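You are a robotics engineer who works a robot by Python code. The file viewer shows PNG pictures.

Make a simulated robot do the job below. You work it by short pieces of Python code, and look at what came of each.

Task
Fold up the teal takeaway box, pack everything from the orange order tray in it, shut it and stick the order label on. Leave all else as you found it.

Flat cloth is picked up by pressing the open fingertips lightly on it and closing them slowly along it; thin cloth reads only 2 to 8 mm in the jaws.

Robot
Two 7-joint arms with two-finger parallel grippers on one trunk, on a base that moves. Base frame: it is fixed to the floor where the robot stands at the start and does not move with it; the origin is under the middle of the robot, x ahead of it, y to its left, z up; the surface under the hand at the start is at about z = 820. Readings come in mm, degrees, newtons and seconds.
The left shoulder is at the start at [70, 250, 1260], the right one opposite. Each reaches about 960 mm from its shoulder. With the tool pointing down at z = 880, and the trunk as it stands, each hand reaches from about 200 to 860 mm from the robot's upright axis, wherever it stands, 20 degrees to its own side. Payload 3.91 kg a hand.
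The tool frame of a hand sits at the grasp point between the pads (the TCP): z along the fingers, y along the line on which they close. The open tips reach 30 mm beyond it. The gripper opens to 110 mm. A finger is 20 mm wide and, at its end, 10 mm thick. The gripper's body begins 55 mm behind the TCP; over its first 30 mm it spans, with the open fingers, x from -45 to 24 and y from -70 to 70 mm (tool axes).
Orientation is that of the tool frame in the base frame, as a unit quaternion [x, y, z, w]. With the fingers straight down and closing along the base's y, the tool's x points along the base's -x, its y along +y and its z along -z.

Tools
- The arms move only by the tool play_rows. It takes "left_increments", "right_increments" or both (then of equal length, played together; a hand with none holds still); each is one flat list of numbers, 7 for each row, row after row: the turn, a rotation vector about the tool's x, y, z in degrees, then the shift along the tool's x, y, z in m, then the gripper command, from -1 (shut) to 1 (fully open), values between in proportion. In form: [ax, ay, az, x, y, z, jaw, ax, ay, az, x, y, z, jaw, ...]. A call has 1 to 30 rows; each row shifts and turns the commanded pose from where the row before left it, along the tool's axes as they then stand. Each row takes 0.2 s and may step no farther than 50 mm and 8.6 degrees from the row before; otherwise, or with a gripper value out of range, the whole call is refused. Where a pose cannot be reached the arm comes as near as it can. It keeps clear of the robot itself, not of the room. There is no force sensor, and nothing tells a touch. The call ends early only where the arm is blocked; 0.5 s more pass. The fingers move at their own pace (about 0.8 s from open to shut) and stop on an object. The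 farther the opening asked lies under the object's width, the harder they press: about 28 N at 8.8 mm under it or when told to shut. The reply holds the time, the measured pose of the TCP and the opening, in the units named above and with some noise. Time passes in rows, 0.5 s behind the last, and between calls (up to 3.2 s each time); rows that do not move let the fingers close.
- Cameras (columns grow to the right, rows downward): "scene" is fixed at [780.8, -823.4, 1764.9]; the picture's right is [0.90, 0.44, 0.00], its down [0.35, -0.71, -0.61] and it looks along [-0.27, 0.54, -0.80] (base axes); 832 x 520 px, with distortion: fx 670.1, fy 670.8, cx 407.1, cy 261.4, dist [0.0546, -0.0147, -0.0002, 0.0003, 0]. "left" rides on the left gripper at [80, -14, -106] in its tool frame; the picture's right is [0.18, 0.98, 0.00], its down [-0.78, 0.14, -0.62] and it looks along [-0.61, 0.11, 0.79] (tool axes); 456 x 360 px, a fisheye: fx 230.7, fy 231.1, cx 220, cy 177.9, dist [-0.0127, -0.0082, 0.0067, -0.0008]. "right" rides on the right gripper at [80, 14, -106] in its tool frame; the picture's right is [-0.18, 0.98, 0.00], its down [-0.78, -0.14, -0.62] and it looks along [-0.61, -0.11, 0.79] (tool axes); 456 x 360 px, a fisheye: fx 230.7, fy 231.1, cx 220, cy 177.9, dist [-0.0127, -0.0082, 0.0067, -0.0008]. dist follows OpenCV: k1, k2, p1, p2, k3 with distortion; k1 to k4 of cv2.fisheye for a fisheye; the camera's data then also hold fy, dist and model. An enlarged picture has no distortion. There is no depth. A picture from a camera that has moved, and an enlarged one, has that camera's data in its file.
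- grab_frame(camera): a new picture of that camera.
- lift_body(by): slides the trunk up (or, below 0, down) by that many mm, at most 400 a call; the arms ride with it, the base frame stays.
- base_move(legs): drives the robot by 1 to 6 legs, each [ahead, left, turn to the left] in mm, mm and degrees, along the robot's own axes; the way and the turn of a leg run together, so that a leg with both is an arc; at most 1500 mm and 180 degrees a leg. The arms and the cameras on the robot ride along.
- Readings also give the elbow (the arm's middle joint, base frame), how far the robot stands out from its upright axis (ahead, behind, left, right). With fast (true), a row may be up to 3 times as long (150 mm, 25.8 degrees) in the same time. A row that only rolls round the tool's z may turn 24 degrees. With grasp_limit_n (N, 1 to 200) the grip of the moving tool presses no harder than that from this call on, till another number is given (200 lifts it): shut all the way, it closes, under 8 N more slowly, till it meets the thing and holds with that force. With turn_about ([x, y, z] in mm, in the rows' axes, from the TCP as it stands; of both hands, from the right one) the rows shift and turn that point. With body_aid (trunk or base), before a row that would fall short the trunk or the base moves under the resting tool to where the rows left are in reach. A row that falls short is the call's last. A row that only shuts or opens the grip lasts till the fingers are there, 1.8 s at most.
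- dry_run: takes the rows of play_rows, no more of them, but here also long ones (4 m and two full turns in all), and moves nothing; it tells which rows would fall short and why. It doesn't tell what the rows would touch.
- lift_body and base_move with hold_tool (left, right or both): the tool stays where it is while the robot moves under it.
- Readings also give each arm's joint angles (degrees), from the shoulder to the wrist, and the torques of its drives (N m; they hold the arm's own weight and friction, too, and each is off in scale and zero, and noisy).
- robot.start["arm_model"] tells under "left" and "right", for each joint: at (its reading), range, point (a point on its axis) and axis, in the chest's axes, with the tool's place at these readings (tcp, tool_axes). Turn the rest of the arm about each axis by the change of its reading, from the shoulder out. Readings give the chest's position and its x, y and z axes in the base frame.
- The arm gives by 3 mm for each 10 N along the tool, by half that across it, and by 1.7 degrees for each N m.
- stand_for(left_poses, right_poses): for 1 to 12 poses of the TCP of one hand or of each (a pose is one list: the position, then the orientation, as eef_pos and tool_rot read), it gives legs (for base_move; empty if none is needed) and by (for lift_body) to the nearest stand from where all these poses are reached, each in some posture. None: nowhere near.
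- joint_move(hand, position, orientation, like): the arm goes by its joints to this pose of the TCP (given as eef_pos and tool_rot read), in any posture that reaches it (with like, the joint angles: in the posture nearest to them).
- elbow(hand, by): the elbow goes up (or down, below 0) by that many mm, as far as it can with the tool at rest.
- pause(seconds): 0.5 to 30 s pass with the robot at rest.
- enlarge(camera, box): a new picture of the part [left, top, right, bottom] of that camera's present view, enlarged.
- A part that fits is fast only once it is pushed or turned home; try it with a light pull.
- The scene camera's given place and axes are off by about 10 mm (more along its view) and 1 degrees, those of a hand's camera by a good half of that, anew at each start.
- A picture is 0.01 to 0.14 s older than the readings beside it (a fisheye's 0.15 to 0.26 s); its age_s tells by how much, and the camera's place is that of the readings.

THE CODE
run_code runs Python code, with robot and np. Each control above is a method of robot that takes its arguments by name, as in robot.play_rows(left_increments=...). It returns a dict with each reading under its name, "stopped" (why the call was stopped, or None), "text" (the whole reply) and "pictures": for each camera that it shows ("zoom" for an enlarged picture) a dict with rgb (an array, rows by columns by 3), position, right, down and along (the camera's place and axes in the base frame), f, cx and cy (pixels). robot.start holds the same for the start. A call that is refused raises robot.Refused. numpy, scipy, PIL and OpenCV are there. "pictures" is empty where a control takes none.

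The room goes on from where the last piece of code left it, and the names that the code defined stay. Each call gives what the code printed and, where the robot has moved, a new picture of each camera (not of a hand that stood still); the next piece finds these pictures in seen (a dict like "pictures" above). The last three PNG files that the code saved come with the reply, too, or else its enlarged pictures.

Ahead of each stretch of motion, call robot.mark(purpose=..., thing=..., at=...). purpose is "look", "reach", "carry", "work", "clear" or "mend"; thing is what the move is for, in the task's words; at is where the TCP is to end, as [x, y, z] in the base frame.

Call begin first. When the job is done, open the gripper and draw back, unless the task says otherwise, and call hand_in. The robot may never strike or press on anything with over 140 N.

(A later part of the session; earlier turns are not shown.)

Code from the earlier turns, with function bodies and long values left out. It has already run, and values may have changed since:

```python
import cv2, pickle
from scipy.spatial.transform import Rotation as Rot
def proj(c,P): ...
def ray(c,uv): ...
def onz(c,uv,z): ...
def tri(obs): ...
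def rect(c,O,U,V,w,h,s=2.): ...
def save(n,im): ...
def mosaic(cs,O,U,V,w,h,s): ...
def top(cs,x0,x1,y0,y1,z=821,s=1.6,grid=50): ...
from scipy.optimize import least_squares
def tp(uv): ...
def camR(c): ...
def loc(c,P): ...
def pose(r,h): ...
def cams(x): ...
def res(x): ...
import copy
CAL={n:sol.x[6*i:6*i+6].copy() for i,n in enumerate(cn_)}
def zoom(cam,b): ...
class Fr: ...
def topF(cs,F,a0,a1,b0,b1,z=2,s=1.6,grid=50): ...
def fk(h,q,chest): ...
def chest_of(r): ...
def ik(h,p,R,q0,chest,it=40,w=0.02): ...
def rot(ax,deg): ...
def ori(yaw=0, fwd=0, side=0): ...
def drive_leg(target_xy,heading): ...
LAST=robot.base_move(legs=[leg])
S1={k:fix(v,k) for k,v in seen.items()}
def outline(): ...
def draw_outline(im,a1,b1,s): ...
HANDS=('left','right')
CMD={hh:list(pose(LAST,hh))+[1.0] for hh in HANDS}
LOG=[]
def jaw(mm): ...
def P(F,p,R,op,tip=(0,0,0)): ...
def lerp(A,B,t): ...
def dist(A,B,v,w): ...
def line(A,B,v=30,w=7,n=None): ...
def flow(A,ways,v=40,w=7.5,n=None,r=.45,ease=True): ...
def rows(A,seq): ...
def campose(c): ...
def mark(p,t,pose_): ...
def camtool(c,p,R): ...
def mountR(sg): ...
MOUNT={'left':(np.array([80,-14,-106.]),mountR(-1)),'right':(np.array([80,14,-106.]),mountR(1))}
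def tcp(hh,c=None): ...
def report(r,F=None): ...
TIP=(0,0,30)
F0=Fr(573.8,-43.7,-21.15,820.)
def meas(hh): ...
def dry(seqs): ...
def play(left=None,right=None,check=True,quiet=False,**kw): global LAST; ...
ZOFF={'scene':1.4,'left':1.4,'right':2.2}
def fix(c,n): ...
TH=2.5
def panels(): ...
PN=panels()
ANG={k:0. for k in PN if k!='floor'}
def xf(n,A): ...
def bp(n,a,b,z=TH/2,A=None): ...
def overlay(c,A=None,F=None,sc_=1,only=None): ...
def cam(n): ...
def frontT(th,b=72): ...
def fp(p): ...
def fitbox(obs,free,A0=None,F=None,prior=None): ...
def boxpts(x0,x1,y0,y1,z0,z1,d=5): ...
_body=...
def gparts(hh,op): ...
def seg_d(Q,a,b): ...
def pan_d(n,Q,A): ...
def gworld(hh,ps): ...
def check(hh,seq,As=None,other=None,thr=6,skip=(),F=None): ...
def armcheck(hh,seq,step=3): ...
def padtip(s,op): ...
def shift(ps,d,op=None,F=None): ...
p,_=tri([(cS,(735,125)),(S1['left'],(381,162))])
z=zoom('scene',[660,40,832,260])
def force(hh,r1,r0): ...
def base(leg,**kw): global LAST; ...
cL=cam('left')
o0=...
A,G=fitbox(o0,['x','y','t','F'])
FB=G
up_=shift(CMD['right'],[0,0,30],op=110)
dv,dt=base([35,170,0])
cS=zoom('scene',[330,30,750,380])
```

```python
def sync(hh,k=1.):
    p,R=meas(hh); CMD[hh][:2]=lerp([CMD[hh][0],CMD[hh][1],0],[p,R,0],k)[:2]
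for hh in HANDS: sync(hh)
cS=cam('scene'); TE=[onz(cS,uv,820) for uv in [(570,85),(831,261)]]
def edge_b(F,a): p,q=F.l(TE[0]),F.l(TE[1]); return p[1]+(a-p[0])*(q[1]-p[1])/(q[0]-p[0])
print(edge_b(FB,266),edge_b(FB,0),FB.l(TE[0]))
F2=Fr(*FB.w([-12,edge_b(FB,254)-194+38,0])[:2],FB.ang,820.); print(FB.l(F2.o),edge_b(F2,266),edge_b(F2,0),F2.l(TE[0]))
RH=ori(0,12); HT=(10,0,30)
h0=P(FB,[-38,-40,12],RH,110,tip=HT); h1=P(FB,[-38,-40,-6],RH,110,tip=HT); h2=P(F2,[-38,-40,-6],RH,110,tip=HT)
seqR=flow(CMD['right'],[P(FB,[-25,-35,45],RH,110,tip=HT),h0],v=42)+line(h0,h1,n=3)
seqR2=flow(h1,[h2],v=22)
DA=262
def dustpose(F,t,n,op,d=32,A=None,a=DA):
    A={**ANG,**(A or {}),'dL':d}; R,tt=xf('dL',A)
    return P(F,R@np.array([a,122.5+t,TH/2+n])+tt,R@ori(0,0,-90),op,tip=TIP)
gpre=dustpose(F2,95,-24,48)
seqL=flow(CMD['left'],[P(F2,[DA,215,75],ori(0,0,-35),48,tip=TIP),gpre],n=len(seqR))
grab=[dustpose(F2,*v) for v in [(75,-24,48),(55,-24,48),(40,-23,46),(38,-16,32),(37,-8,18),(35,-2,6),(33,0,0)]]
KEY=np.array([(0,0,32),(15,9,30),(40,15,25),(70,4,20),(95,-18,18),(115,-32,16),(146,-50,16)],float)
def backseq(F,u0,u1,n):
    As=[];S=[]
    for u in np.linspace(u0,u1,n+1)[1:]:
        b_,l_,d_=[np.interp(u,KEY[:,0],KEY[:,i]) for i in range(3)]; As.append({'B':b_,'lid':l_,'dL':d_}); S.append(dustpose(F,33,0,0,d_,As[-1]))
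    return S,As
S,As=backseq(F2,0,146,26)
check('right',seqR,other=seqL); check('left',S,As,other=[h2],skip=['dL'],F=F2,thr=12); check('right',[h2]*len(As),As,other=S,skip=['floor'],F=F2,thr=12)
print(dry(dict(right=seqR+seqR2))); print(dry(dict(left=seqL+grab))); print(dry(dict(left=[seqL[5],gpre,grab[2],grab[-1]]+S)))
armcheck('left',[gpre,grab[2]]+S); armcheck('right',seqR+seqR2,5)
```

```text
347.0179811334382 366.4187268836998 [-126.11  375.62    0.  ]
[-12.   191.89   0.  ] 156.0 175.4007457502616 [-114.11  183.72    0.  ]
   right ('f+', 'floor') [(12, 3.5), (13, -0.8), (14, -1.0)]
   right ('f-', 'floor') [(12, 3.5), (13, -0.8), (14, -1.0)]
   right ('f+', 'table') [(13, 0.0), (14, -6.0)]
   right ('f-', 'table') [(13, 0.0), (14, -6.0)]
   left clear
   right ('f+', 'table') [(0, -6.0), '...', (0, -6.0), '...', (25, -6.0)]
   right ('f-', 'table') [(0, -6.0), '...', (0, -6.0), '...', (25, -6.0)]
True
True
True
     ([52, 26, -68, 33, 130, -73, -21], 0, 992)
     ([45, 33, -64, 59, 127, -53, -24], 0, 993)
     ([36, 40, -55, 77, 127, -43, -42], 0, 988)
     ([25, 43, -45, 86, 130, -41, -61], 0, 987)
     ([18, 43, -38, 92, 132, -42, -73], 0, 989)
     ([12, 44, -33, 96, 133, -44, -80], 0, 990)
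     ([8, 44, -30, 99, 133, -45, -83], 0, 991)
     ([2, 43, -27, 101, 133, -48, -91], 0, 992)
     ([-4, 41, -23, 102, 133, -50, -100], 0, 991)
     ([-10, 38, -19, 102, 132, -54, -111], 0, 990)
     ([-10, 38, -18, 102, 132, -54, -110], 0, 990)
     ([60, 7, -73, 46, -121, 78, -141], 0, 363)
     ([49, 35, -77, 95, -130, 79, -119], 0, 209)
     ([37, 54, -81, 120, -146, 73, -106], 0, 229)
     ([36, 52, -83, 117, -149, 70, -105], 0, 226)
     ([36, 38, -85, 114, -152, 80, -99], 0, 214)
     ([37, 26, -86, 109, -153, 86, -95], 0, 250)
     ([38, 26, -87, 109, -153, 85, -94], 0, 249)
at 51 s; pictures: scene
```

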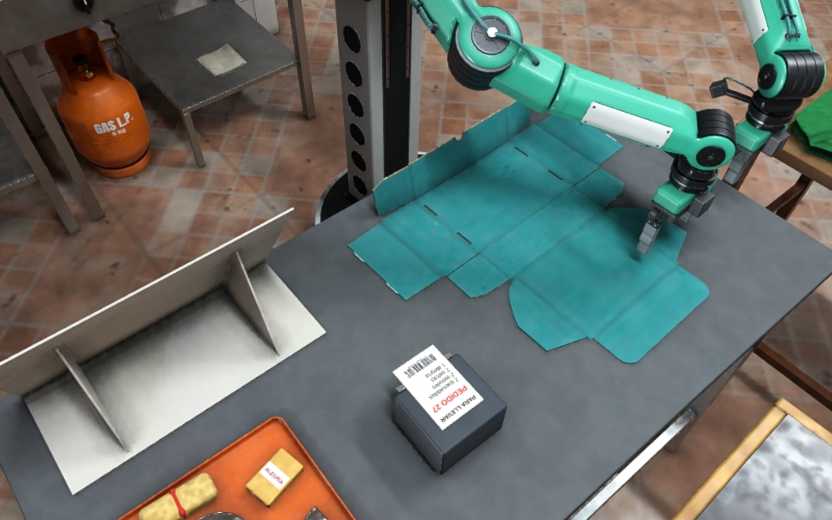

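```python
mark('reach','teal takeaway box',h1); play(left=seqL,right=seqR,grasp_limit_n=200)
mark('carry','teal takeaway box',h2); play(right=seqR2)
FB=F2
cS=zoom('scene',[400,10,800,330]); save('a.png',overlay(cS)); cL=cam('left'); save('b.png',overlay(cL,sc_=2))
```

```text
left at [249.   430.22  49.93] err [-1.   -2.9   2.79] [-0.42  0.14  0.15] | read [247.76 431.96  48.4 ] open 48.4 
    q [ 52.  26. -68.  34. 129. -73. -20.] elbow [-85. 600. 321.] tq [24.85, 6.61, 3.69, 3.61, 0.68, -0.85, -0.3]
right at [-32.88 -41.39  33.58] err [ 1.57 -1.39  8.16] [-0.06 -0.43  0.18] | read [-34.92 -39.54  33.1 ] open 110.1 
    q [  34.   53.  -80.  118. -149.   71. -107.] elbow [-214. -371.  328.] tq [5.35, 7.7, 0.74, 1.72, 0.95, -0.64, -0.14]
left at [248.48 431.73  50.64] err [-1.52 -1.38  3.5 ] [-0.52  0.07  0.07] | read [249.03 432.04  49.7 ] open 48.4 
    q [ 52.  26. -68.  34. 129. -73. -20.] elbow [-85. 602. 318.] tq [24.82, 6.55, 3.79, 3.45, 0.69, -0.89, -0.24]
right at [-47.49 147.87  34.91] err [-1.03 -4.02  9.48] [ 0.04 -0.43  0.17] | read [-45.75 148.09  34.8 ] open 110.1 
    q [  34.   25.  -82.  110. -155.   88.  -97.] elbow [-154. -217.  234.] tq [6.33, -1.52, 0.01, 1.53, 1.32, -1.92, -0.12]
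at 57 s; pictures: scene, right, left, a.png, b.png
```

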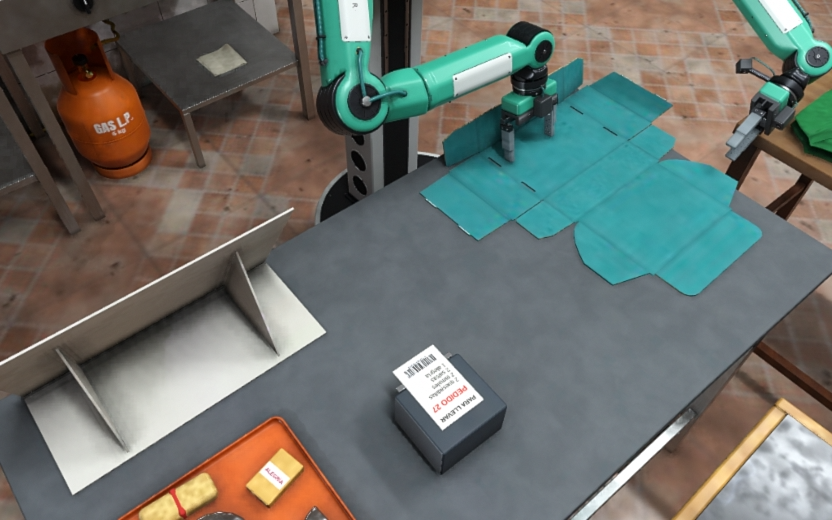

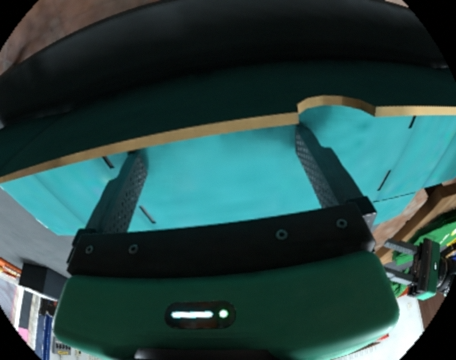

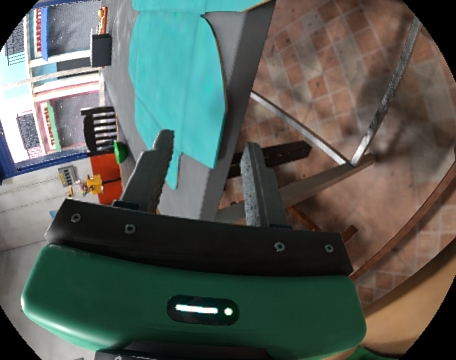

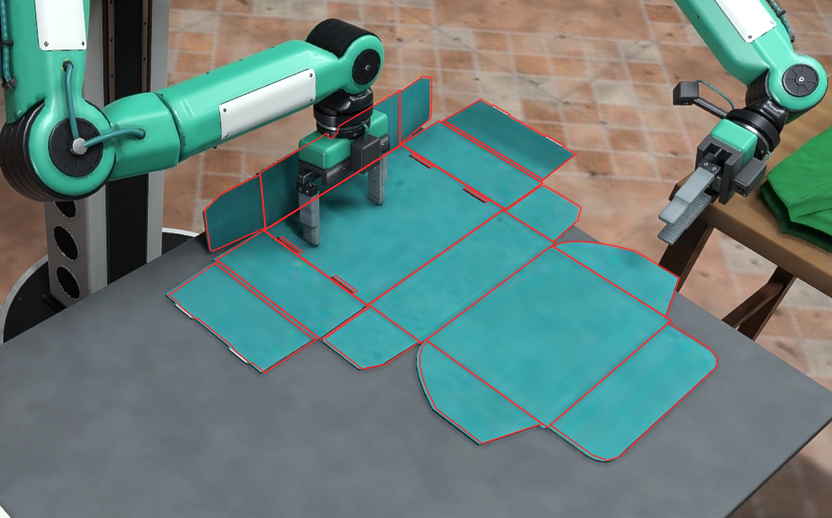

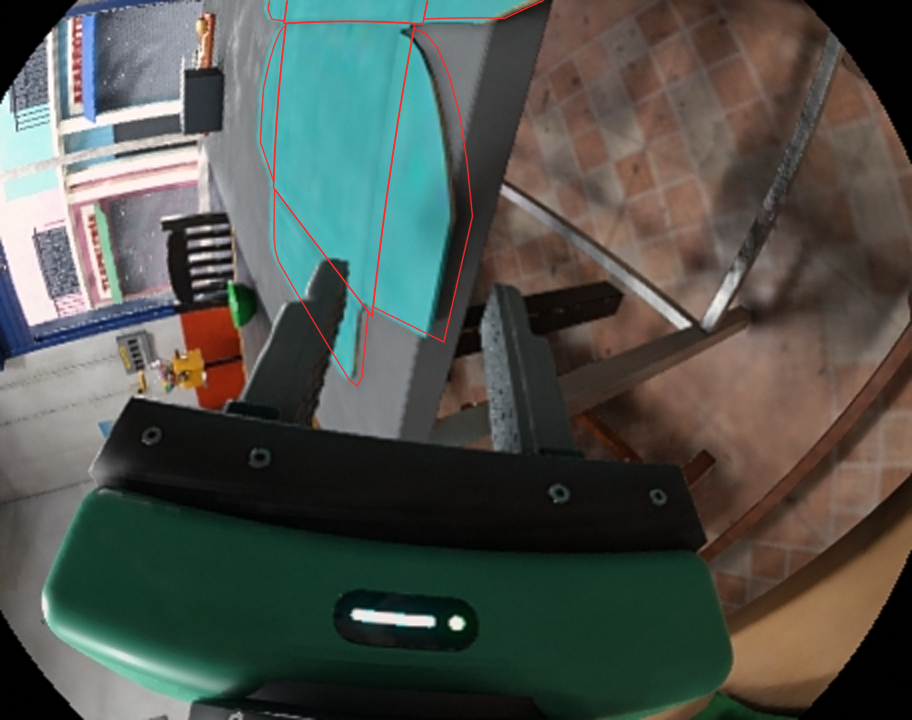

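```python
def tealness(rgb):
    x=cv2.GaussianBlur(rgb.astype(np.float32),(0,0),.7); R_,G_,B_=x[...,0],x[...,1],x[...,2]
    s=(np.minimum(G_,B_)-R_)/(G_+B_+8); h_=(B_-R_)/(G_-R_+1e-3)
    return np.clip((s-.07)/.08,0,1)*np.clip((h_-.78)/.1,0,1)*np.clip((1.45-h_)/.15,0,1)
def autofit(cs,free,A0=None,F=None,rng=(12,7,4,3),use=None,verbose=True):
    F=F or FB; A0={**ANG,**(A0 or {})}; x=np.array([A0.get(k,0.) for k in free]); x0=x.copy(); Ts=[tealness(c['rgb']) for c in cs]
    def mk(x):
        d=dict(zip(free,x)); return {**A0,**{k:v for k,v in d.items() if k in ANG}},Fr(*F.w([d.get('x',0),d.get('y',0),0])[:2],F.ang+d.get('t',0),820.)
    for rg in rng:
        A,G=mk(x); M=[]
        for c,T in zip(cs,Ts):
            sil=np.zeros(T.shape,np.uint8); S={}
            for n,v in PN.items():
                R,t=xf(n,A); pl=np.array(v[3],float); cl=R.T@(G.l(c['position'])-t); zz_=TH if cl[2]>TH/2 else 0
                L=np.vstack([np.linspace(pl[i],pl[(i+1)%len(pl)],max(2,int(np.linalg.norm(pl[i]-pl[(i+1)%len(pl)])/5)),endpoint=False) for i in range(len(pl))])
                L=np.c_[L,np.full(len(L),zz_)]; W=G.w(L@R.T+t); uv=proj(c,W)
                if c.get('model')!='fisheye' and ((W-c['position'])@c['along']).min()<5: continue
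                cv2.fillPoly(sil,[np.clip(uv*16,-1e6,1e6).astype(np.int32)],1,cv2.LINE_8,4); S[n]=(L,uv)
            sm=lambda I,p: cv2.remap(I,p[...,0].astype(np.float32),p[...,1].astype(np.float32),cv2.INTER_LINEAR,borderValue=np.nan)
            sil=sil.astype(np.float32)
            for n,(L,uv) in S.items():
                if use and n not in use: continue
                tg=np.roll(uv,-1,0)-np.roll(uv,1,0); nr=np.c_[tg[:,1],-tg[:,0]]/(np.linalg.norm(tg,axis=1)[:,None]+1e-9)
                a_=sm(sil,(uv+3*nr)[None])[0]; b_=sm(sil,(uv-3*nr)[None])[0]; nr=nr*np.where(a_<b_,1,-1)[:,None]
                ks=np.arange(-rg,rg+.01,.5); pr=sm(T,uv[:,None]+ks[None,:,None]*nr[:,None])
                for i in np.where(np.abs(a_-b_)>.9)[0]:
                    p=pr[i]
                    if np.isnan(p).any(): continue
                    j=np.where((p[:-1]>=.5)&(p[1:]<.5))[0]
                    if len(j)!=1 or p[0]<.8 or p[-1]>.2: continue
                    j=j[0]; k=ks[j]+.5*(p[j]-.5)/(p[j]-p[j+1]); M.append((c,n,L[i],uv[i]+k*nr[i],nr[i]))
        grp={}
        for c,n,l,u_,nr in M: grp.setdefault((id(c),n),[c,n,[],[],[]]); g_=grp[(id(c),n)]; g_[2].append(l); g_[3].append(u_); g_[4].append(nr)
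        def rs(x):
            A,G=mk(x); o=[]
            for c,n,l,u_,nr in grp.values():
                R,t=xf(n,A); o.append(((proj(c,G.w(np.array(l)@R.T+t))-np.array(u_))*np.array(nr)).sum(1))
            return np.concatenate(o+[.02*(x-x0)])
        s=least_squares(rs,x,loss='cauchy',f_scale=max(1,rg/4)); x=s.x
    if verbose: print({k:round(float(v),1) for k,v in zip(free,x)},'n',len(M),'med',np.median(np.abs(s.fun)).round(2))
    return mk(x)
A,G=autofit([cS],['x','y','t','F','eFL','eFR','oL']); FB=G; ANG.update(A); print(edge_b(FB,262))
A2,G2=autofit([cL],['x','y'],use=['dL','eBL','flap'])
sync('left')
grab=[dustpose(FB,*v) for v in [(75,-24,48),(55,-24,48),(42,-23,46),(40,-16,32),(38,-8,18),(35,-2,6),(33,0,0),(33,0,0)]]
mark('reach','teal takeaway box lid flap',grab[-1]); play(left=grab)
cS=zoom('scene',[560,70,832,300]); save('a.png',overlay(cS,{'dL':32})); cL=cam('left'); save('b.png',overlay(cL,{'dL':32},sc_=2))
```

```text
{'x': 0.2, 'y': -5.5, 't': -0.2, 'F': 75.9, 'eFL': -9.8, 'eFR': -9.3, 'oL': 0.2} n 435 med 0.4
162.7340229359831
{'x': 4.6, 'y': -3.5} n 108 med 0.63
left at [262.4  204.13  23.55] err [  0.4   28.21 -11.09] [-3.16 -0.7  -0.18] | read [262.39 205.04  21.4 ] open 12.2 
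    q [ 51.  23. -68.  35. 125. -67. -17.] elbow [-71. 393. 308.] tq [36.2, -32.42, 9.6, 26.15, 7.96, -3.91, 0.07]
right at [-34.53 -32.66  33.79] err [-0.01  2.02  8.37] [ 0.14 -0.29  0.02] | read [-35.33 -32.18  34.1 ] open 109.4 
    q [  34.   26.  -82.  111. -155.   88.  -97.] elbow [-140. -404.  234.] tq [5.97, 0.51, -0.03, 1.29, 1.02, -1.59, -0.17]
at 59 s; pictures: scene, right, left, a.png, b.png
```

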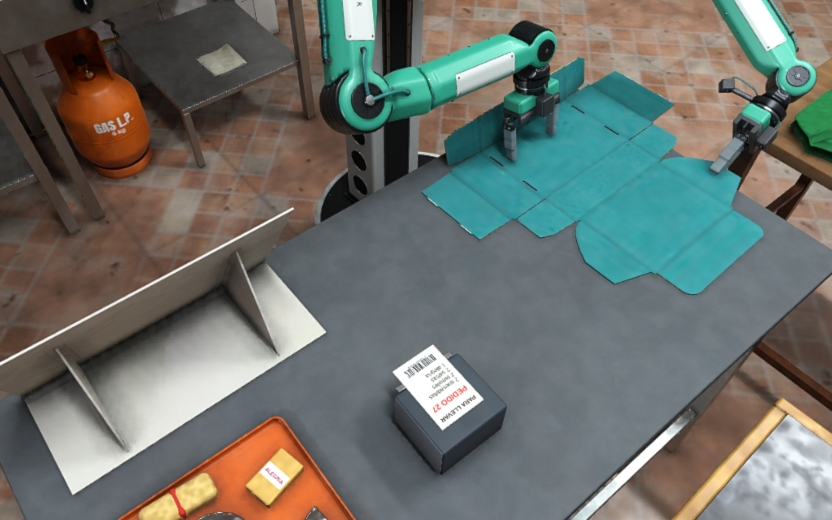

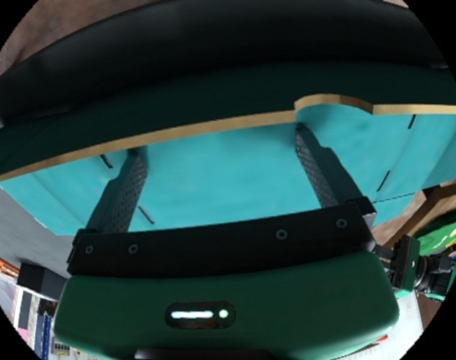

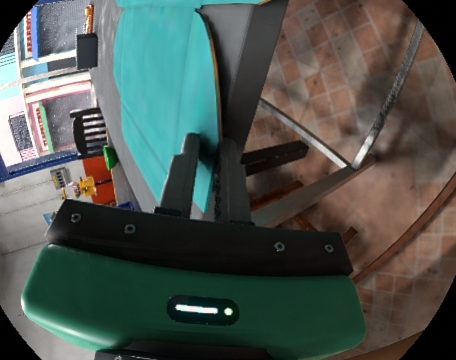

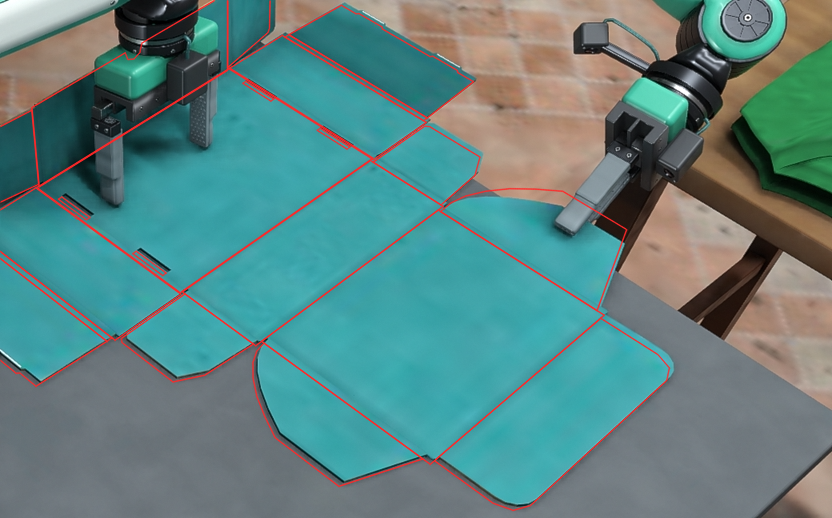

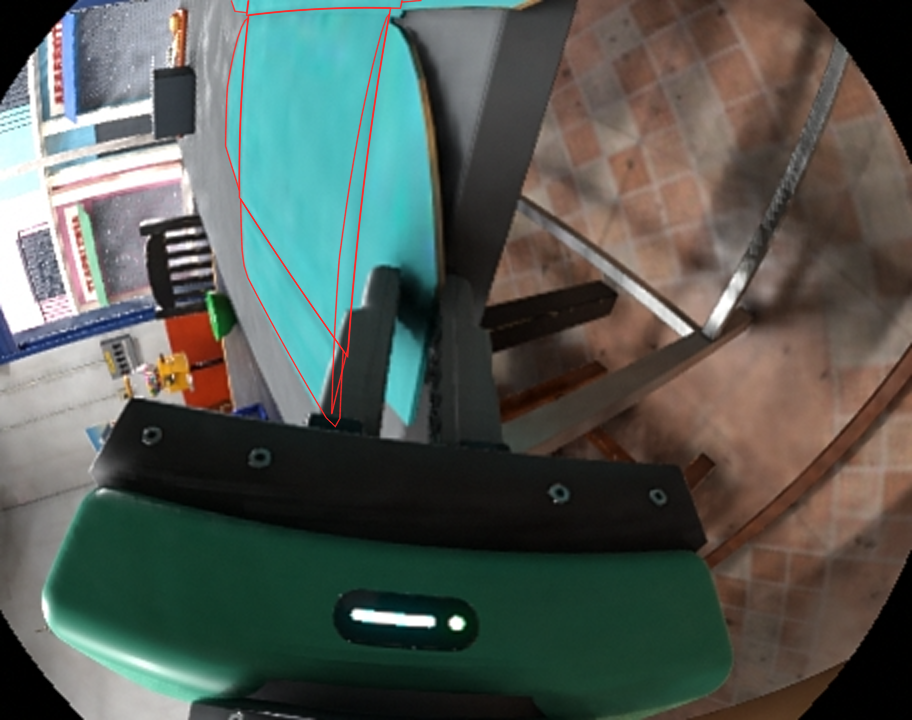

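```python
print(LAST['text'][:900]); print('force',force('left',LOG[-1][1],LOG[-2][1]))
cS=zoom('scene',[540,50,832,310]); A,G=autofit([cS],['x','y','t']); FB=G
ZS=[zoom('scene',b) for b in ([540,50,700,170],[640,110,800,230],[690,170,832,300])]
save('a.png',draw_outline(topF([cam('scene')]+ZS,FB,-180,480,-50,330,z=0,s=1.8,grid=20),480,330,1.8))
```

```text
time_s: 58.6
left_eef_pos: [914.9, 358.2, 841.4]
left_tool_rot: [0.17, 0.871, -0.453, -0.085]
left_opening: 12.2
left_joint angles: [50.6, 22.9, -67.7, 34.9, 124.9, -66.9, -17.4]
left_joint torques: [36.2, -32.42, 9.6, 26.15, 7.96, -3.91, 0.07]
left_elbow: [679.2, 659.2, 1128.4]
right_eef_pos: [549.0, 253.2, 854.1]
right_tool_rot: [0.192, 0.975, -0.02, 0.106]
right_opening: 109.4
right_joint angles: [34.1, 25.7, -82.3, 110.6, -155.3, 88.1, -97.4]
right_joint torques: [5.97, 0.51, -0.03, 1.29, 1.02, -1.59, -0.17]
right_elbow: [309.6, -50.0, 1054.5]
left joints allow a turn about the tool's z of: [150.0, -200.0]
trunk travel left (down, up): [-796.0, 144.0]
robot x, y, heading: [200.1, 430.7, -21.4]
stands out: [746.0, 290.0, 470.0, 469.0]
chest position: [206.6, 435.9, 1360.5]
chest axes: [[0.9315, -0.3637, -0.0048], [0.3637, 0.9315, -0.0052], [0.0063, 0.0031, 1.0]]
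force [ -0.37  46.16 -18.65]
{'x': 0.6, 'y': 4.2, 't': -0.0} n 412 med 0.41
at 59 s; pictures: a.png
```

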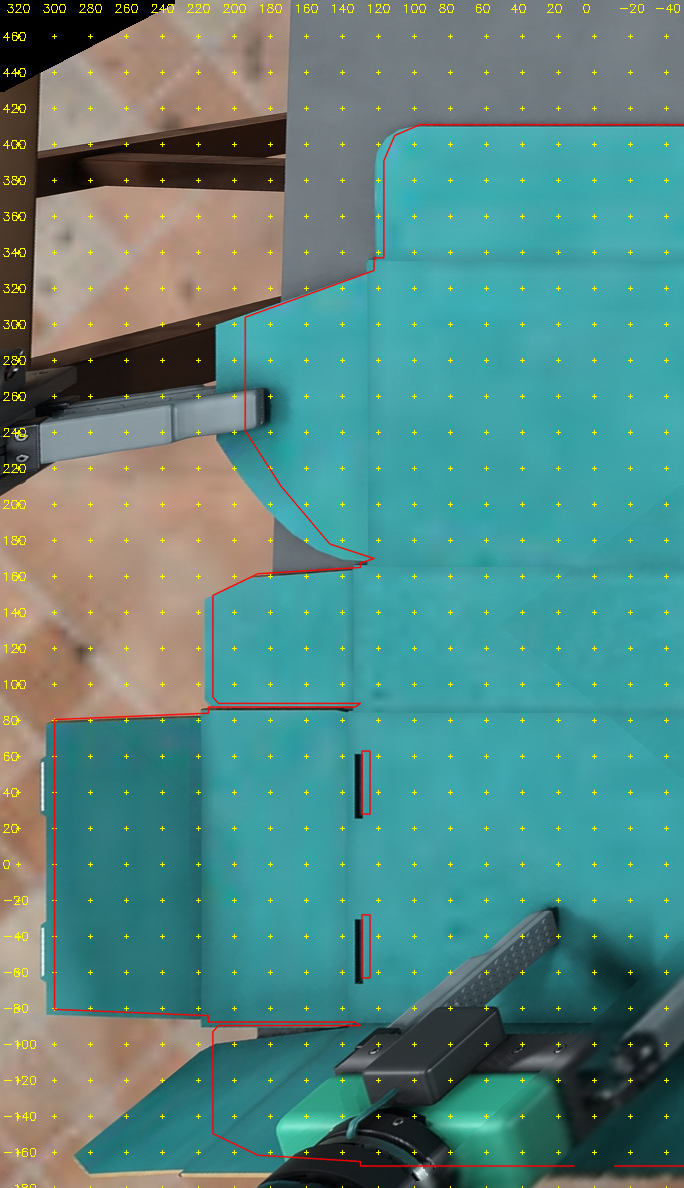

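```python
TE=[FB.w([-92,187,0]),FB.w([460,168.5,0])]
fixseq=[lerp(CMD['left'],dustpose(FB,53,-24,16),.6),dustpose(FB,53,-24,18),dustpose(FB,54,-22,18)]
mark('mend','teal takeaway box lid flap',fixseq[-1]); play(left=fixseq)
cL=cam('left'); save('b.png',overlay(cL,{'dL':10},sc_=2))
```

```text
time_s: 59.2
left_eef_pos: [911.5, 349.6, 849.5]
left_tool_rot: [0.173, 0.865, -0.462, -0.088]
left_opening: 8.7
left_joint angles: [50.6, 22.3, -66.7, 34.0, 125.4, -68.2, -18.2]
left_joint torques: [20.69, 8.75, 2.29, 0.38, -0.65, -0.28, -0.27]
left_elbow: [676.7, 656.2, 1123.7]
right_eef_pos: [547.5, 249.7, 854.0]
right_tool_rot: [0.193, 0.975, -0.02, 0.104]
right_opening: 110.2
right_joint angles: [34.4, 25.4, -82.4, 110.3, -154.9, 88.4, -97.4]
right_joint torques: [13.25, 1.4, 5.53, 8.37, -0.11, -0.24, -0.15]
right_elbow: [311.4, -50.7, 1053.2]
left joints allow a turn about the tool's z of: [150.0, -200.0]
trunk travel left (down, up): [-796.0, 144.0]
robot x, y, heading: [199.7, 430.0, -21.6]
stands out: [747.0, 290.0, 461.0, 471.0]
chest position: [201.9, 428.3, 1361.0]
chest axes: [[0.9307, -0.3657, -0.0033], [0.3657, 0.9307, -0.0003], [0.0032, -0.0009, 1.0]]
stopped in row 1 (left hand): the arm was blocked; the commanded pose is now the measured one
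left at [262.2  192.24  31.54] err [  0.2  -13.16   4.44] [-1.65 -0.58  0.08] | read [261.73 191.8   29.5 ] open 8.7 
    q [ 51.  22. -67.  34. 125. -68. -18.] elbow [-73. 385. 304.] tq [20.69, 8.75, 2.29, 0.38, -0.65, -0.28, -0.27]
right at [-34.93 -42.69  33.72] err [ 0.2  -3.77  8.29] [ 0.03 -0.21  0.15] | read [-35.98 -40.23  34.  ] open 110.2 
    q [  34.   25.  -82.  110. -155.   88.  -97.] elbow [-139. -408.  233.] tq [13.25, 1.4, 5.53, 8.37, -0.11, -0.24, -0.15]
Traceback (most recent call last):
  File "code40", line 4, in <module>
    mark('mend','teal takeaway box lid flap',fixseq[-1]); play(left=fixseq)
                                                          ~~~~^^^^^^^^^^^^^
  File "code21", line 24, in play
    print(r['text']); report(r); raise RuntimeError('ended early in rows %d..%d'%(i0,i1))
                                 ^^^^^^^^^^^^^^^^^^^^^^^^^^^^^^^^^^^^^^^^^^^^^^^^^^^^^^^^
RuntimeError: ended early in rows 0..3
at 59 s; pictures: scene, left
```

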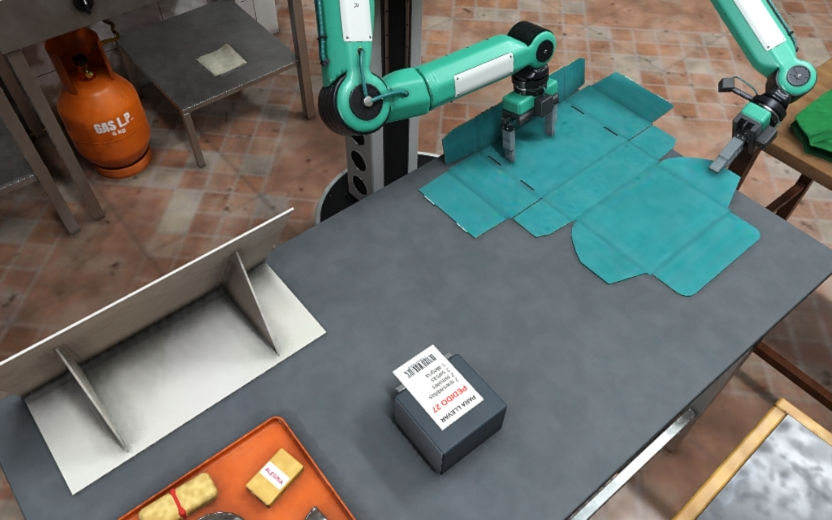

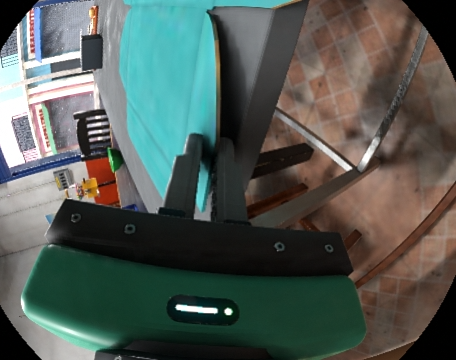

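```python
for hh in HANDS: sync(hh)
CMD['left'][2]=jaw(9)
cS=zoom('scene',[400,40,800,320]); A,G=autofit([cS],['x','y','t','dL','lid','B'],{'dL':15}); FB=G
cL=cam('left'); cZ=zoom('left',[150,0,300,230])
save('a.png',overlay(cS,A)); save('b.png',overlay(cZ,A,sc_=2))
for hh in HANDS: print(FB.l(CMD[hh][0]+CMD[hh][1]@[0,0,30]),FB.R.T@CMD[hh][1])
print(edge_b(FB,262),edge_b(FB,0))
```

```text
{'x': -2.4, 'y': -2.4, 't': -1.0, 'dL': 17.7, 'lid': -0.4, 'B': 0.2} n 430 med 0.39
[261.49 174.21  13.85] [[-1.   -0.01  0.02]
 [-0.02  0.56 -0.83]
 [-0.01 -0.83 -0.56]]
[-26.05 -39.51   4.53] [[-0.98 -0.02  0.21]
 [-0.02  1.    0.  ]
 [-0.21  0.   -0.98]]
182.24667712706002 186.30500590443256
at 59 s; pictures: a.png, b.png
```

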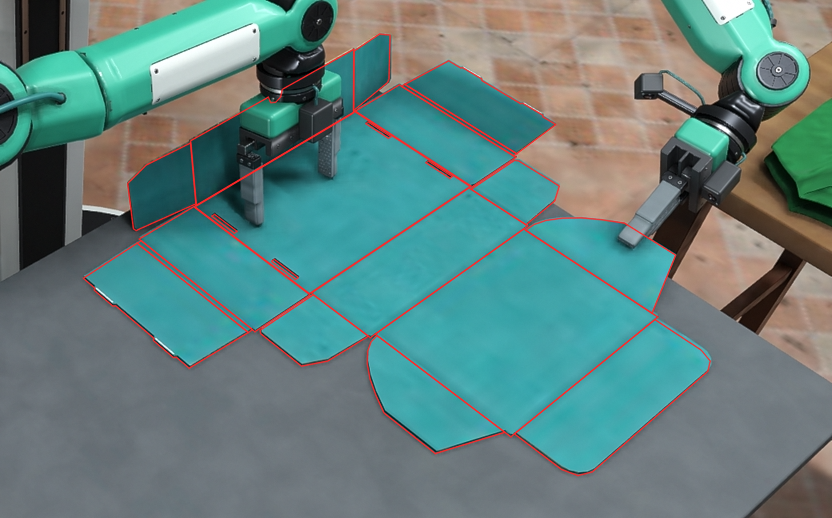

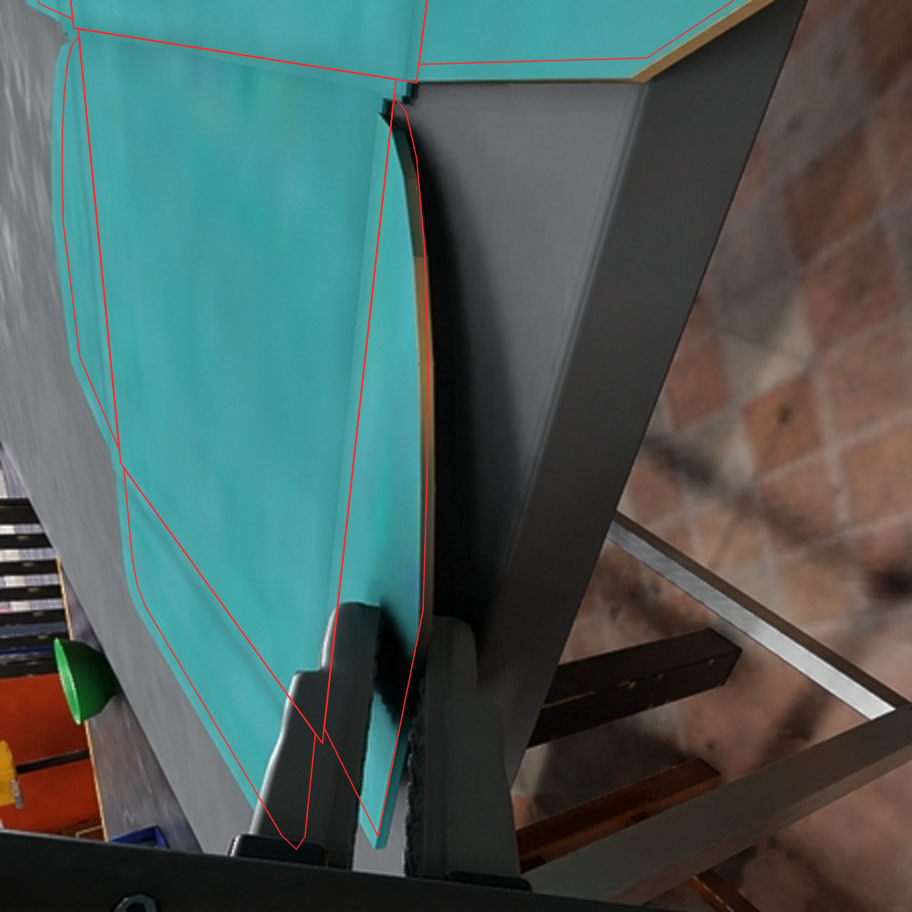

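```python
hR=shift(CMD['right'],[0,0,-9.5])
seq=[dustpose(FB,*v) for v in [(52,-14,15),(52,-6,14),(48,0,13),(41,1,12),(34,1,11),(33,0,0),(33,0,0)]]
mark('reach','teal takeaway box lid flap',seq[-1]); play(left=seq,right=line(CMD['right'],hR,n=2))
cS=zoom('scene',[400,40,800,320]); A,G=autofit([cS],['x','y','t','dL','lid','B'],{'dL':32})
save('a.png',overlay(cS,A,G)); save('b.png',overlay(zoom('left',[150,0,300,230]),A,G,sc_=2))
```

```text
left at [262.23 181.75  37.9 ] err [0.23 5.82 3.26] [-0.14 -0.34  0.07] | read [261.32 183.21  36.7 ] open 2.4 
    q [ 51.  20. -66.  32. 125. -70. -19.] elbow [-70. 375. 309.] tq [17.0, 0.79, 0.61, 3.83, -0.53, -0.62, -0.27]
right at [-30.93 -37.82  33.3 ] err [1.45 1.84 8.94] [-0.09 -0.31 -0.04] | read [-32.7  -37.47  33.4 ] open 110.1 
    q [  34.   25.  -82.  110. -155.   88.  -97.] elbow [-128. -404.  239.] tq [7.37, 3.09, 0.79, 1.83, 1.04, -0.62, -0.16]
{'x': 0.2, 'y': 1.0, 't': -0.0, 'dL': 33.5, 'lid': -0.6, 'B': 0.3} n 426 med 0.38
at 61 s; pictures: scene, left, a.png, b.png
```

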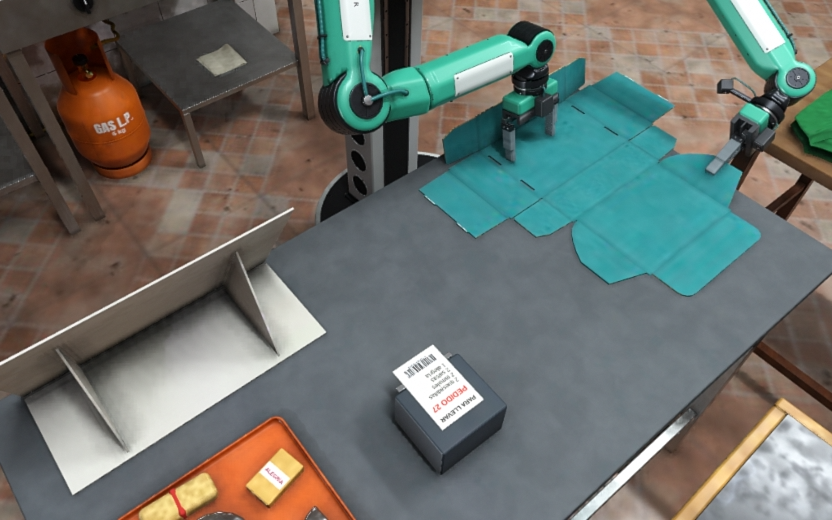

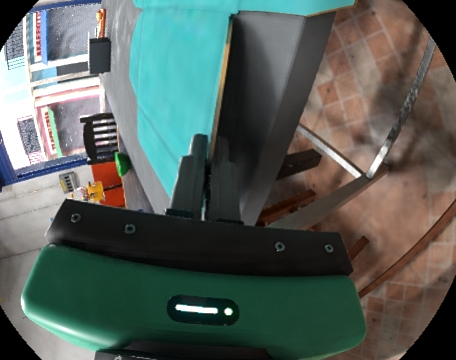

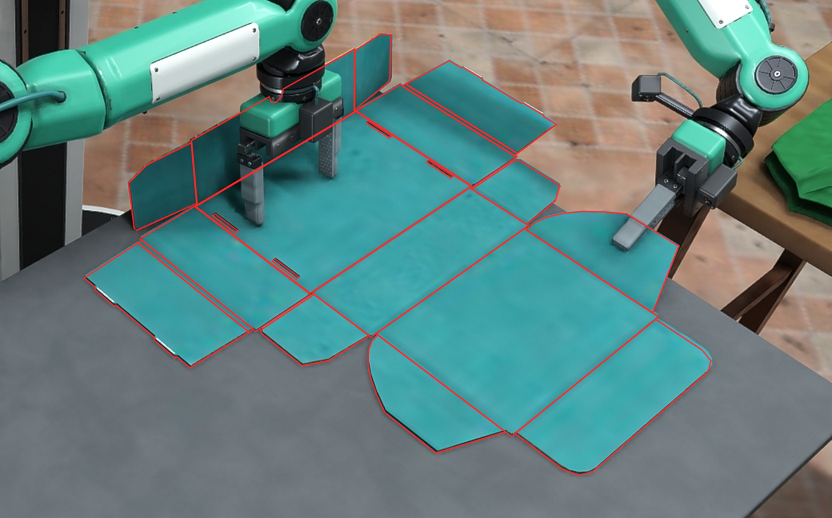

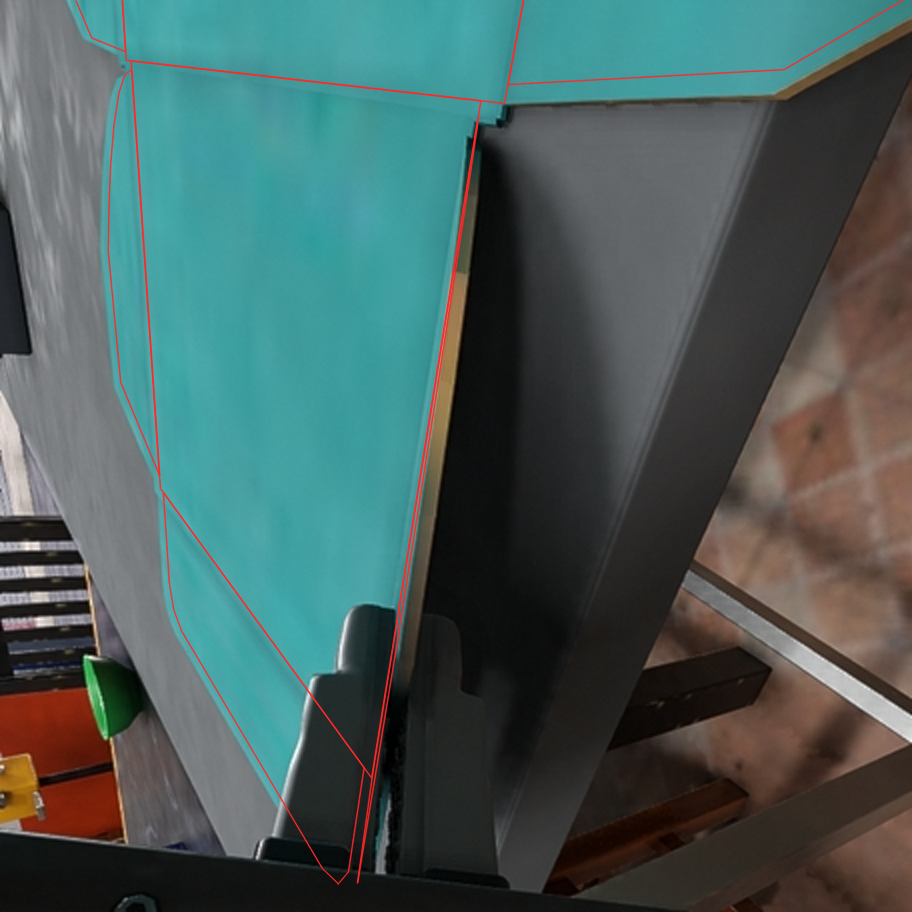

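```python
def drawtips(im,c,hh,sc_=1,ps=None):
    p,R=ps[:2] if ps else meas(hh); w=LAST[hh+'_opening']/2
    for k in (1,-1):
        for loop in ([(-10,k*w,30),(10,k*w,30),(10,k*w,-40),(-10,k*w,-40),(-10,k*w,30)],[(-10,k*w,30),(-10,k*(w+10),30),(10,k*(w+10),30),(10,k*w,30)]):
            V=np.array(loop,float); W=np.vstack([np.linspace(V[i],V[i+1],8) for i in range(len(V)-1)])@R.T+p
            cv2.polylines(im,[(((proj(c,W)+.5)*sc_-.5)*16).astype(np.int32)],False,(255,255,0),1,cv2.LINE_AA,4)
    return im
c1=zoom('scene',[490,105,575,175]); c2=zoom('scene',[690,120,775,190])
save('a.png',np.vstack([drawtips(overlay(c1,A,G),c1,'right'),drawtips(overlay(c2,A,G),c2,'left')]))
c3=zoom('left',[160,110,260,210]); c4=zoom('right',[90,90,370,240])
save('b.png',np.hstack([drawtips(overlay(c3,A,G,sc_=1.5),c3,'left',1.5,tcp('left')),drawtips(overlay(c4,A,G,sc_=1.5),c4,'right',1.5,tcp('right'))]))
```

```text
at 61 s; pictures: a.png, b.png
```

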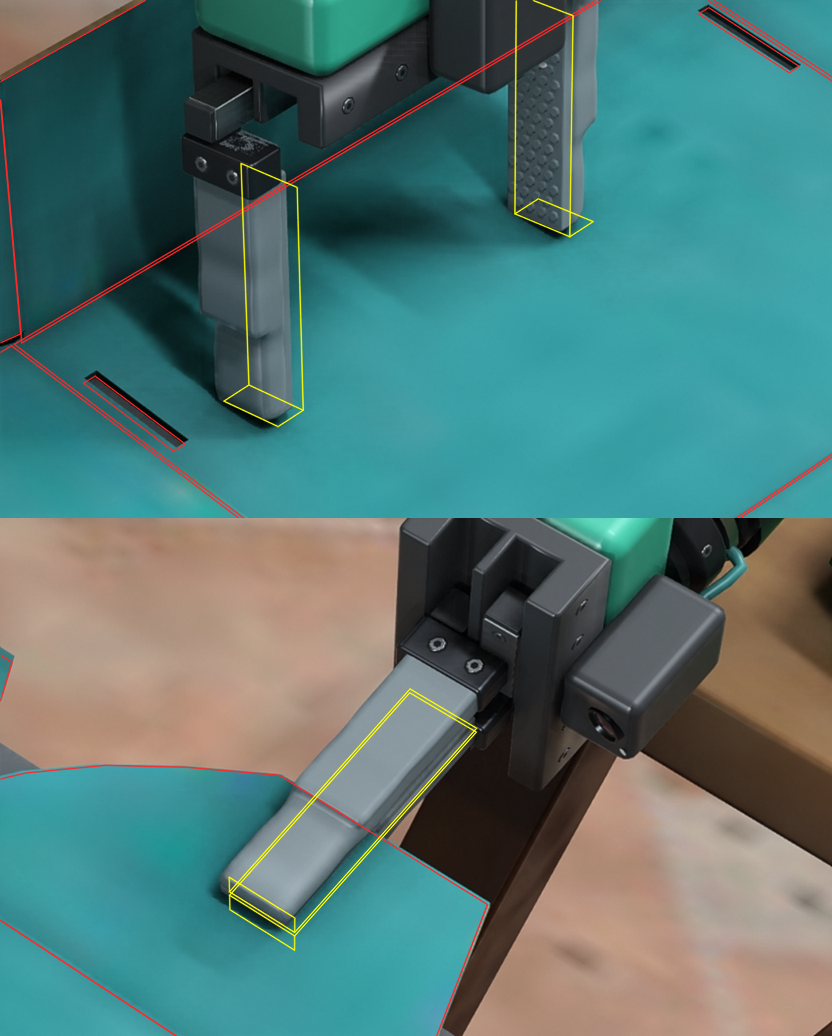

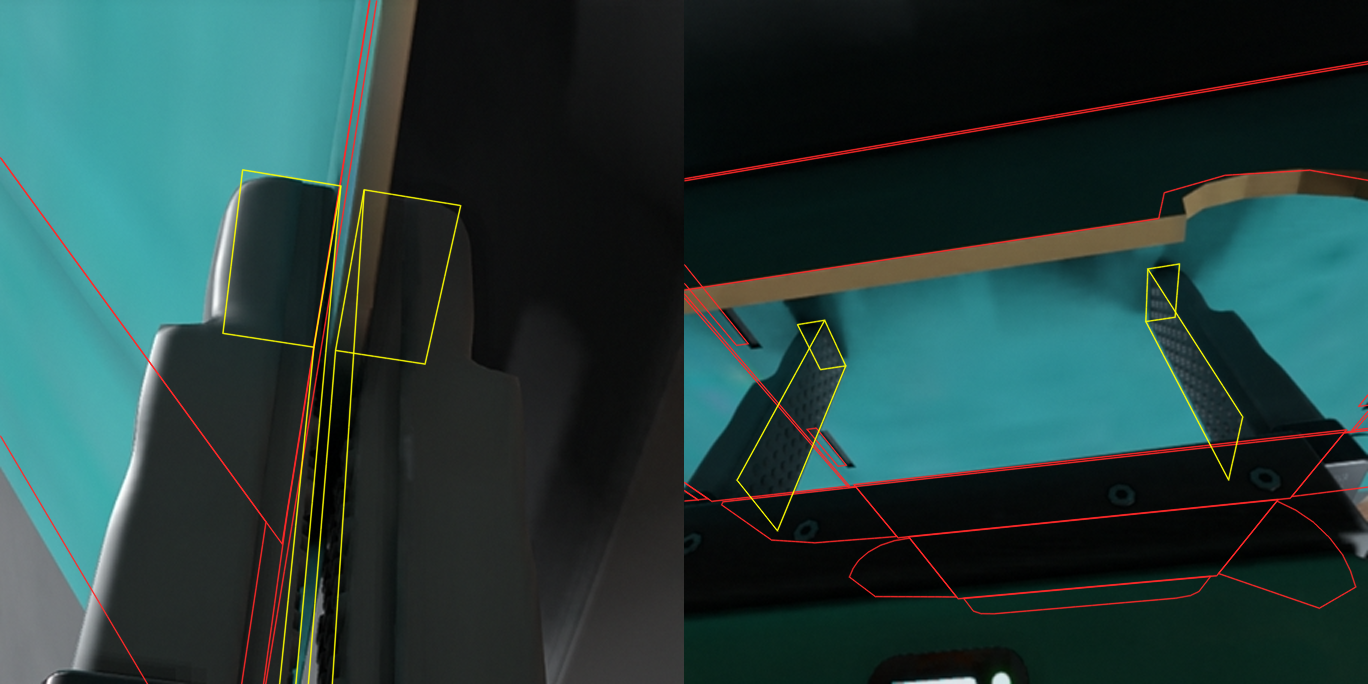

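```python
SOFF=F0.R@np.array([2.2,1.8,0])
def fix(c,n):
    c=dict(c); R=camR(c); x=CAL[n]; R2=R@Rot.from_rotvec(np.radians(x[3:])).as_matrix()
    up_=np.array([0,0,1.]) if n=='scene' else -(R@MOUNT[n][1].T)[:,2]
    c['position']=c['position']+R@x[:3]+up_*ZOFF[n]+(SOFF if n=='scene' else 0); c['right'],c['down'],c['along']=R2.T; c['name']=n; return c
def gparts(hh,op):
    s=1 if hh=='right' else -1; w=op/2; o={}
    for n,k in (('f+',1),('f-',-1)):
        o[n]=np.vstack([boxpts(-10,10,k*w,k*(w+9),25,30,3),boxpts(-10,10,k*w,k*(w+12),5,25,4),boxpts(-10,10,k*w,k*(w+18),-40,5,5),boxpts(-13,13,k*w,k*(w+18),-62,-40,6)])
    o['body']=_body; o['cam']=np.vstack([boxpts(72,116,14*s-19,14*s+19,-146,-98,7),boxpts(35,80,14*s-8,14*s+8,-150,-132,8)])
    return o
FB=Fr(*(G.o+SOFF)[:2],G.ang,820.); TE=[p+SOFF for p in TE]
TT=38.5
def backseq(F,us):
    As=[];S=[]
    for u in us:
        b_,l_,d_=[np.interp(u,KEY[:,0],KEY[:,i]) for i in range(3)]; As.append({'B':b_,'lid':l_,'dL':d_}); S.append(dustpose(F,TT,0,0,d_,As[-1],a=260))
    return S,As
S,As=backseq(FB,[1,4,8,12,16,21,26,32,38,45,53,61,69,77,85,93,101,108,113,115])
print([round(dist(a,b,1e9,1),1) for a,b in zip([CMD['left']]+S,S)])
mark('work','teal takeaway box back wall',S[-1]); play(left=S)
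cS=zoom('scene',[400,0,800,280]); save('a.png',overlay(cS,As[-1])); save('b.png',overlay(cam('left'),As[-1],sc_=2))
```

```text
[np.float64(1.6), np.float64(4.8), np.float64(6.4), np.float64(6.4), np.float64(6.1), np.float64(6.3), np.float64(6.3), np.float64(7.5), np.float64(7.5), np.float64(5.8), np.float64(5.2), np.float64(5.2), np.float64(5.2), np.float64(1.6), np.float64(1.2), np.float64(1.2), np.float64(2.2), np.float64(2.2), np.float64(1.6), np.float64(0.6)]
left at [ 42.55 188.68 173.51] err [-2.25  0.33  4.73] [-0.98 -0.42  1.81] | read [ 43.62 190.63 172.4 ] open 4.6 
    q [  3.  45. -28. 100. 137. -48. -96.] elbow [-347.  512.  252.] tq [-0.04, 13.4, -0.63, 2.21, -1.38, -0.87, 0.26]
right at [-35.36 -40.95  33.45] err [-0.65  1.65  9.09] [-0.19 -0.34 -0.55] | read [-35.08 -39.55  33.3 ] open 109.7 
    q [  35.   25.  -83.  110. -155.   88.  -98.] elbow [-132. -406.  238.] tq [7.59, 2.75, 1.4, 1.34, 1.05, -0.46, 0.26]
at 65 s; pictures: scene, left, a.png, b.png
```

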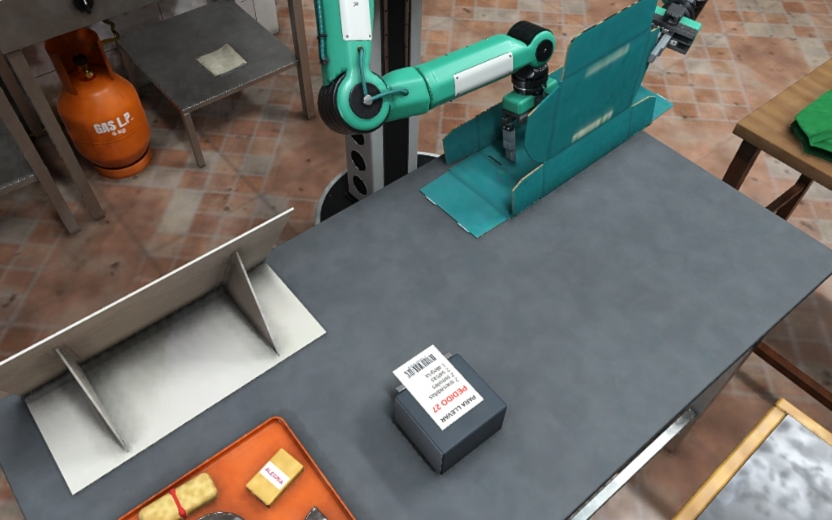

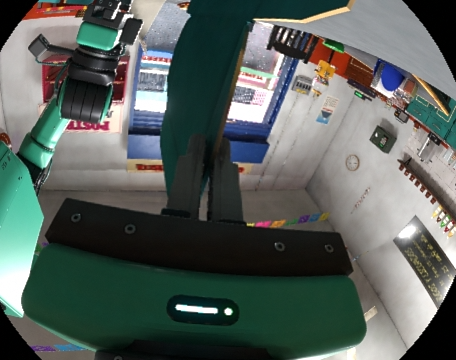

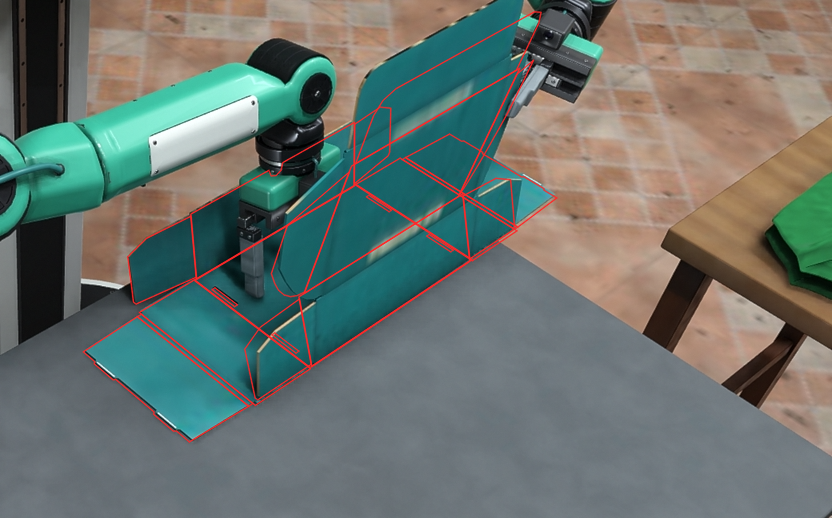

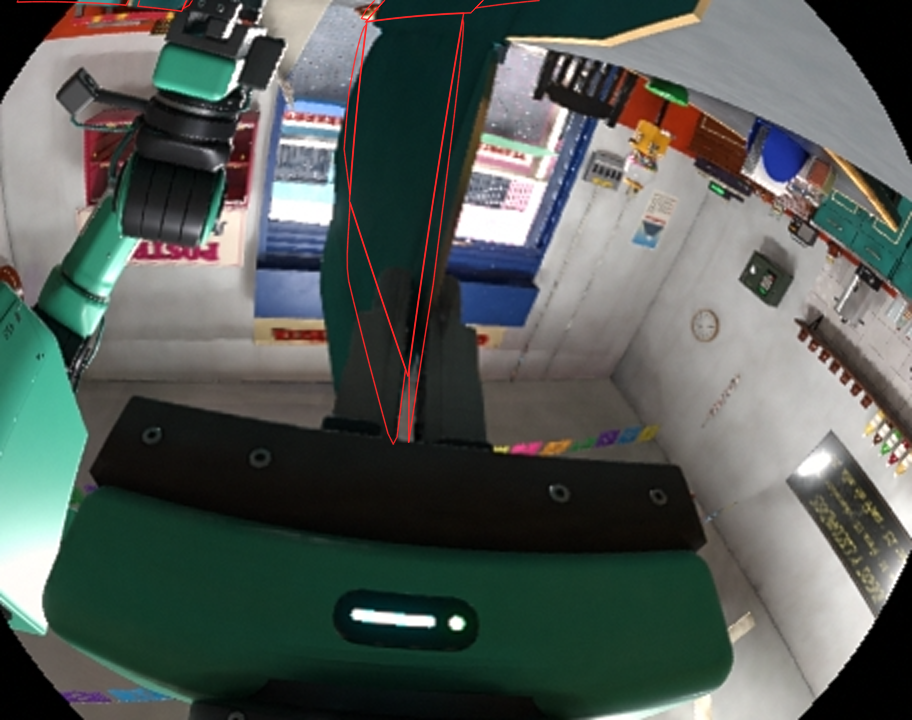

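```python
A,G=fitbox([(cS,(315,300),'B',(167.5,-130,TH/2)),(cS,(259,351),'eBR',(149.5,-212,TH/2)),(cS,(273,329),'eBR',(161.5,-187,TH/2)),(cS,(509,179),'eBL',(161.5,187,TH/2)),(cS,(521,181),'eBL',(149.5,212,TH/2)),(cS,(286,213),'dR',(304,-194,TH/2)),(cS,(349,152),'lid',(337,-122.5,TH/2)),(cS,(514,55),'lid',(337,122.5,TH/2)),(cS,(192,441),'iR',(80.5,-300,TH)),(cS,(85,353),'iR',(-80.5,-300,TH)),(cS,(555,198),'iL',(80.5,300,TH))],['x','y','t','B','lid'],{'B':104,'lid':-8,'dL':16})
A,G=autofit([cS],['x','y','t','B','lid','flap','dR','eBR','eBL'],A,G,rng=(7,4,3))
save('a.png',overlay(cS,A,G)); print(force('left',LOG[-1][1],LOG[-2][1]))
```

```text
{'x': np.float64(-0.2), 'y': np.float64(2.8), 't': np.float64(0.4), 'B': np.float64(102.3), 'lid': np.float64(-10.0)} res [0.5 1.7 2.5 0.2 1.2 2.2 2.2 0.3 1.1 2.6 4.2]
{'x': -1.4, 'y': -1.6, 't': 0.2, 'B': 102.6, 'lid': -10.5, 'flap': 2.7, 'dR': 0.0, 'eBR': -2.0, 'eBL': -0.3} n 412 med 0.41
[ 35.7  -31.31   3.12]
at 65 s; pictures: a.png
```

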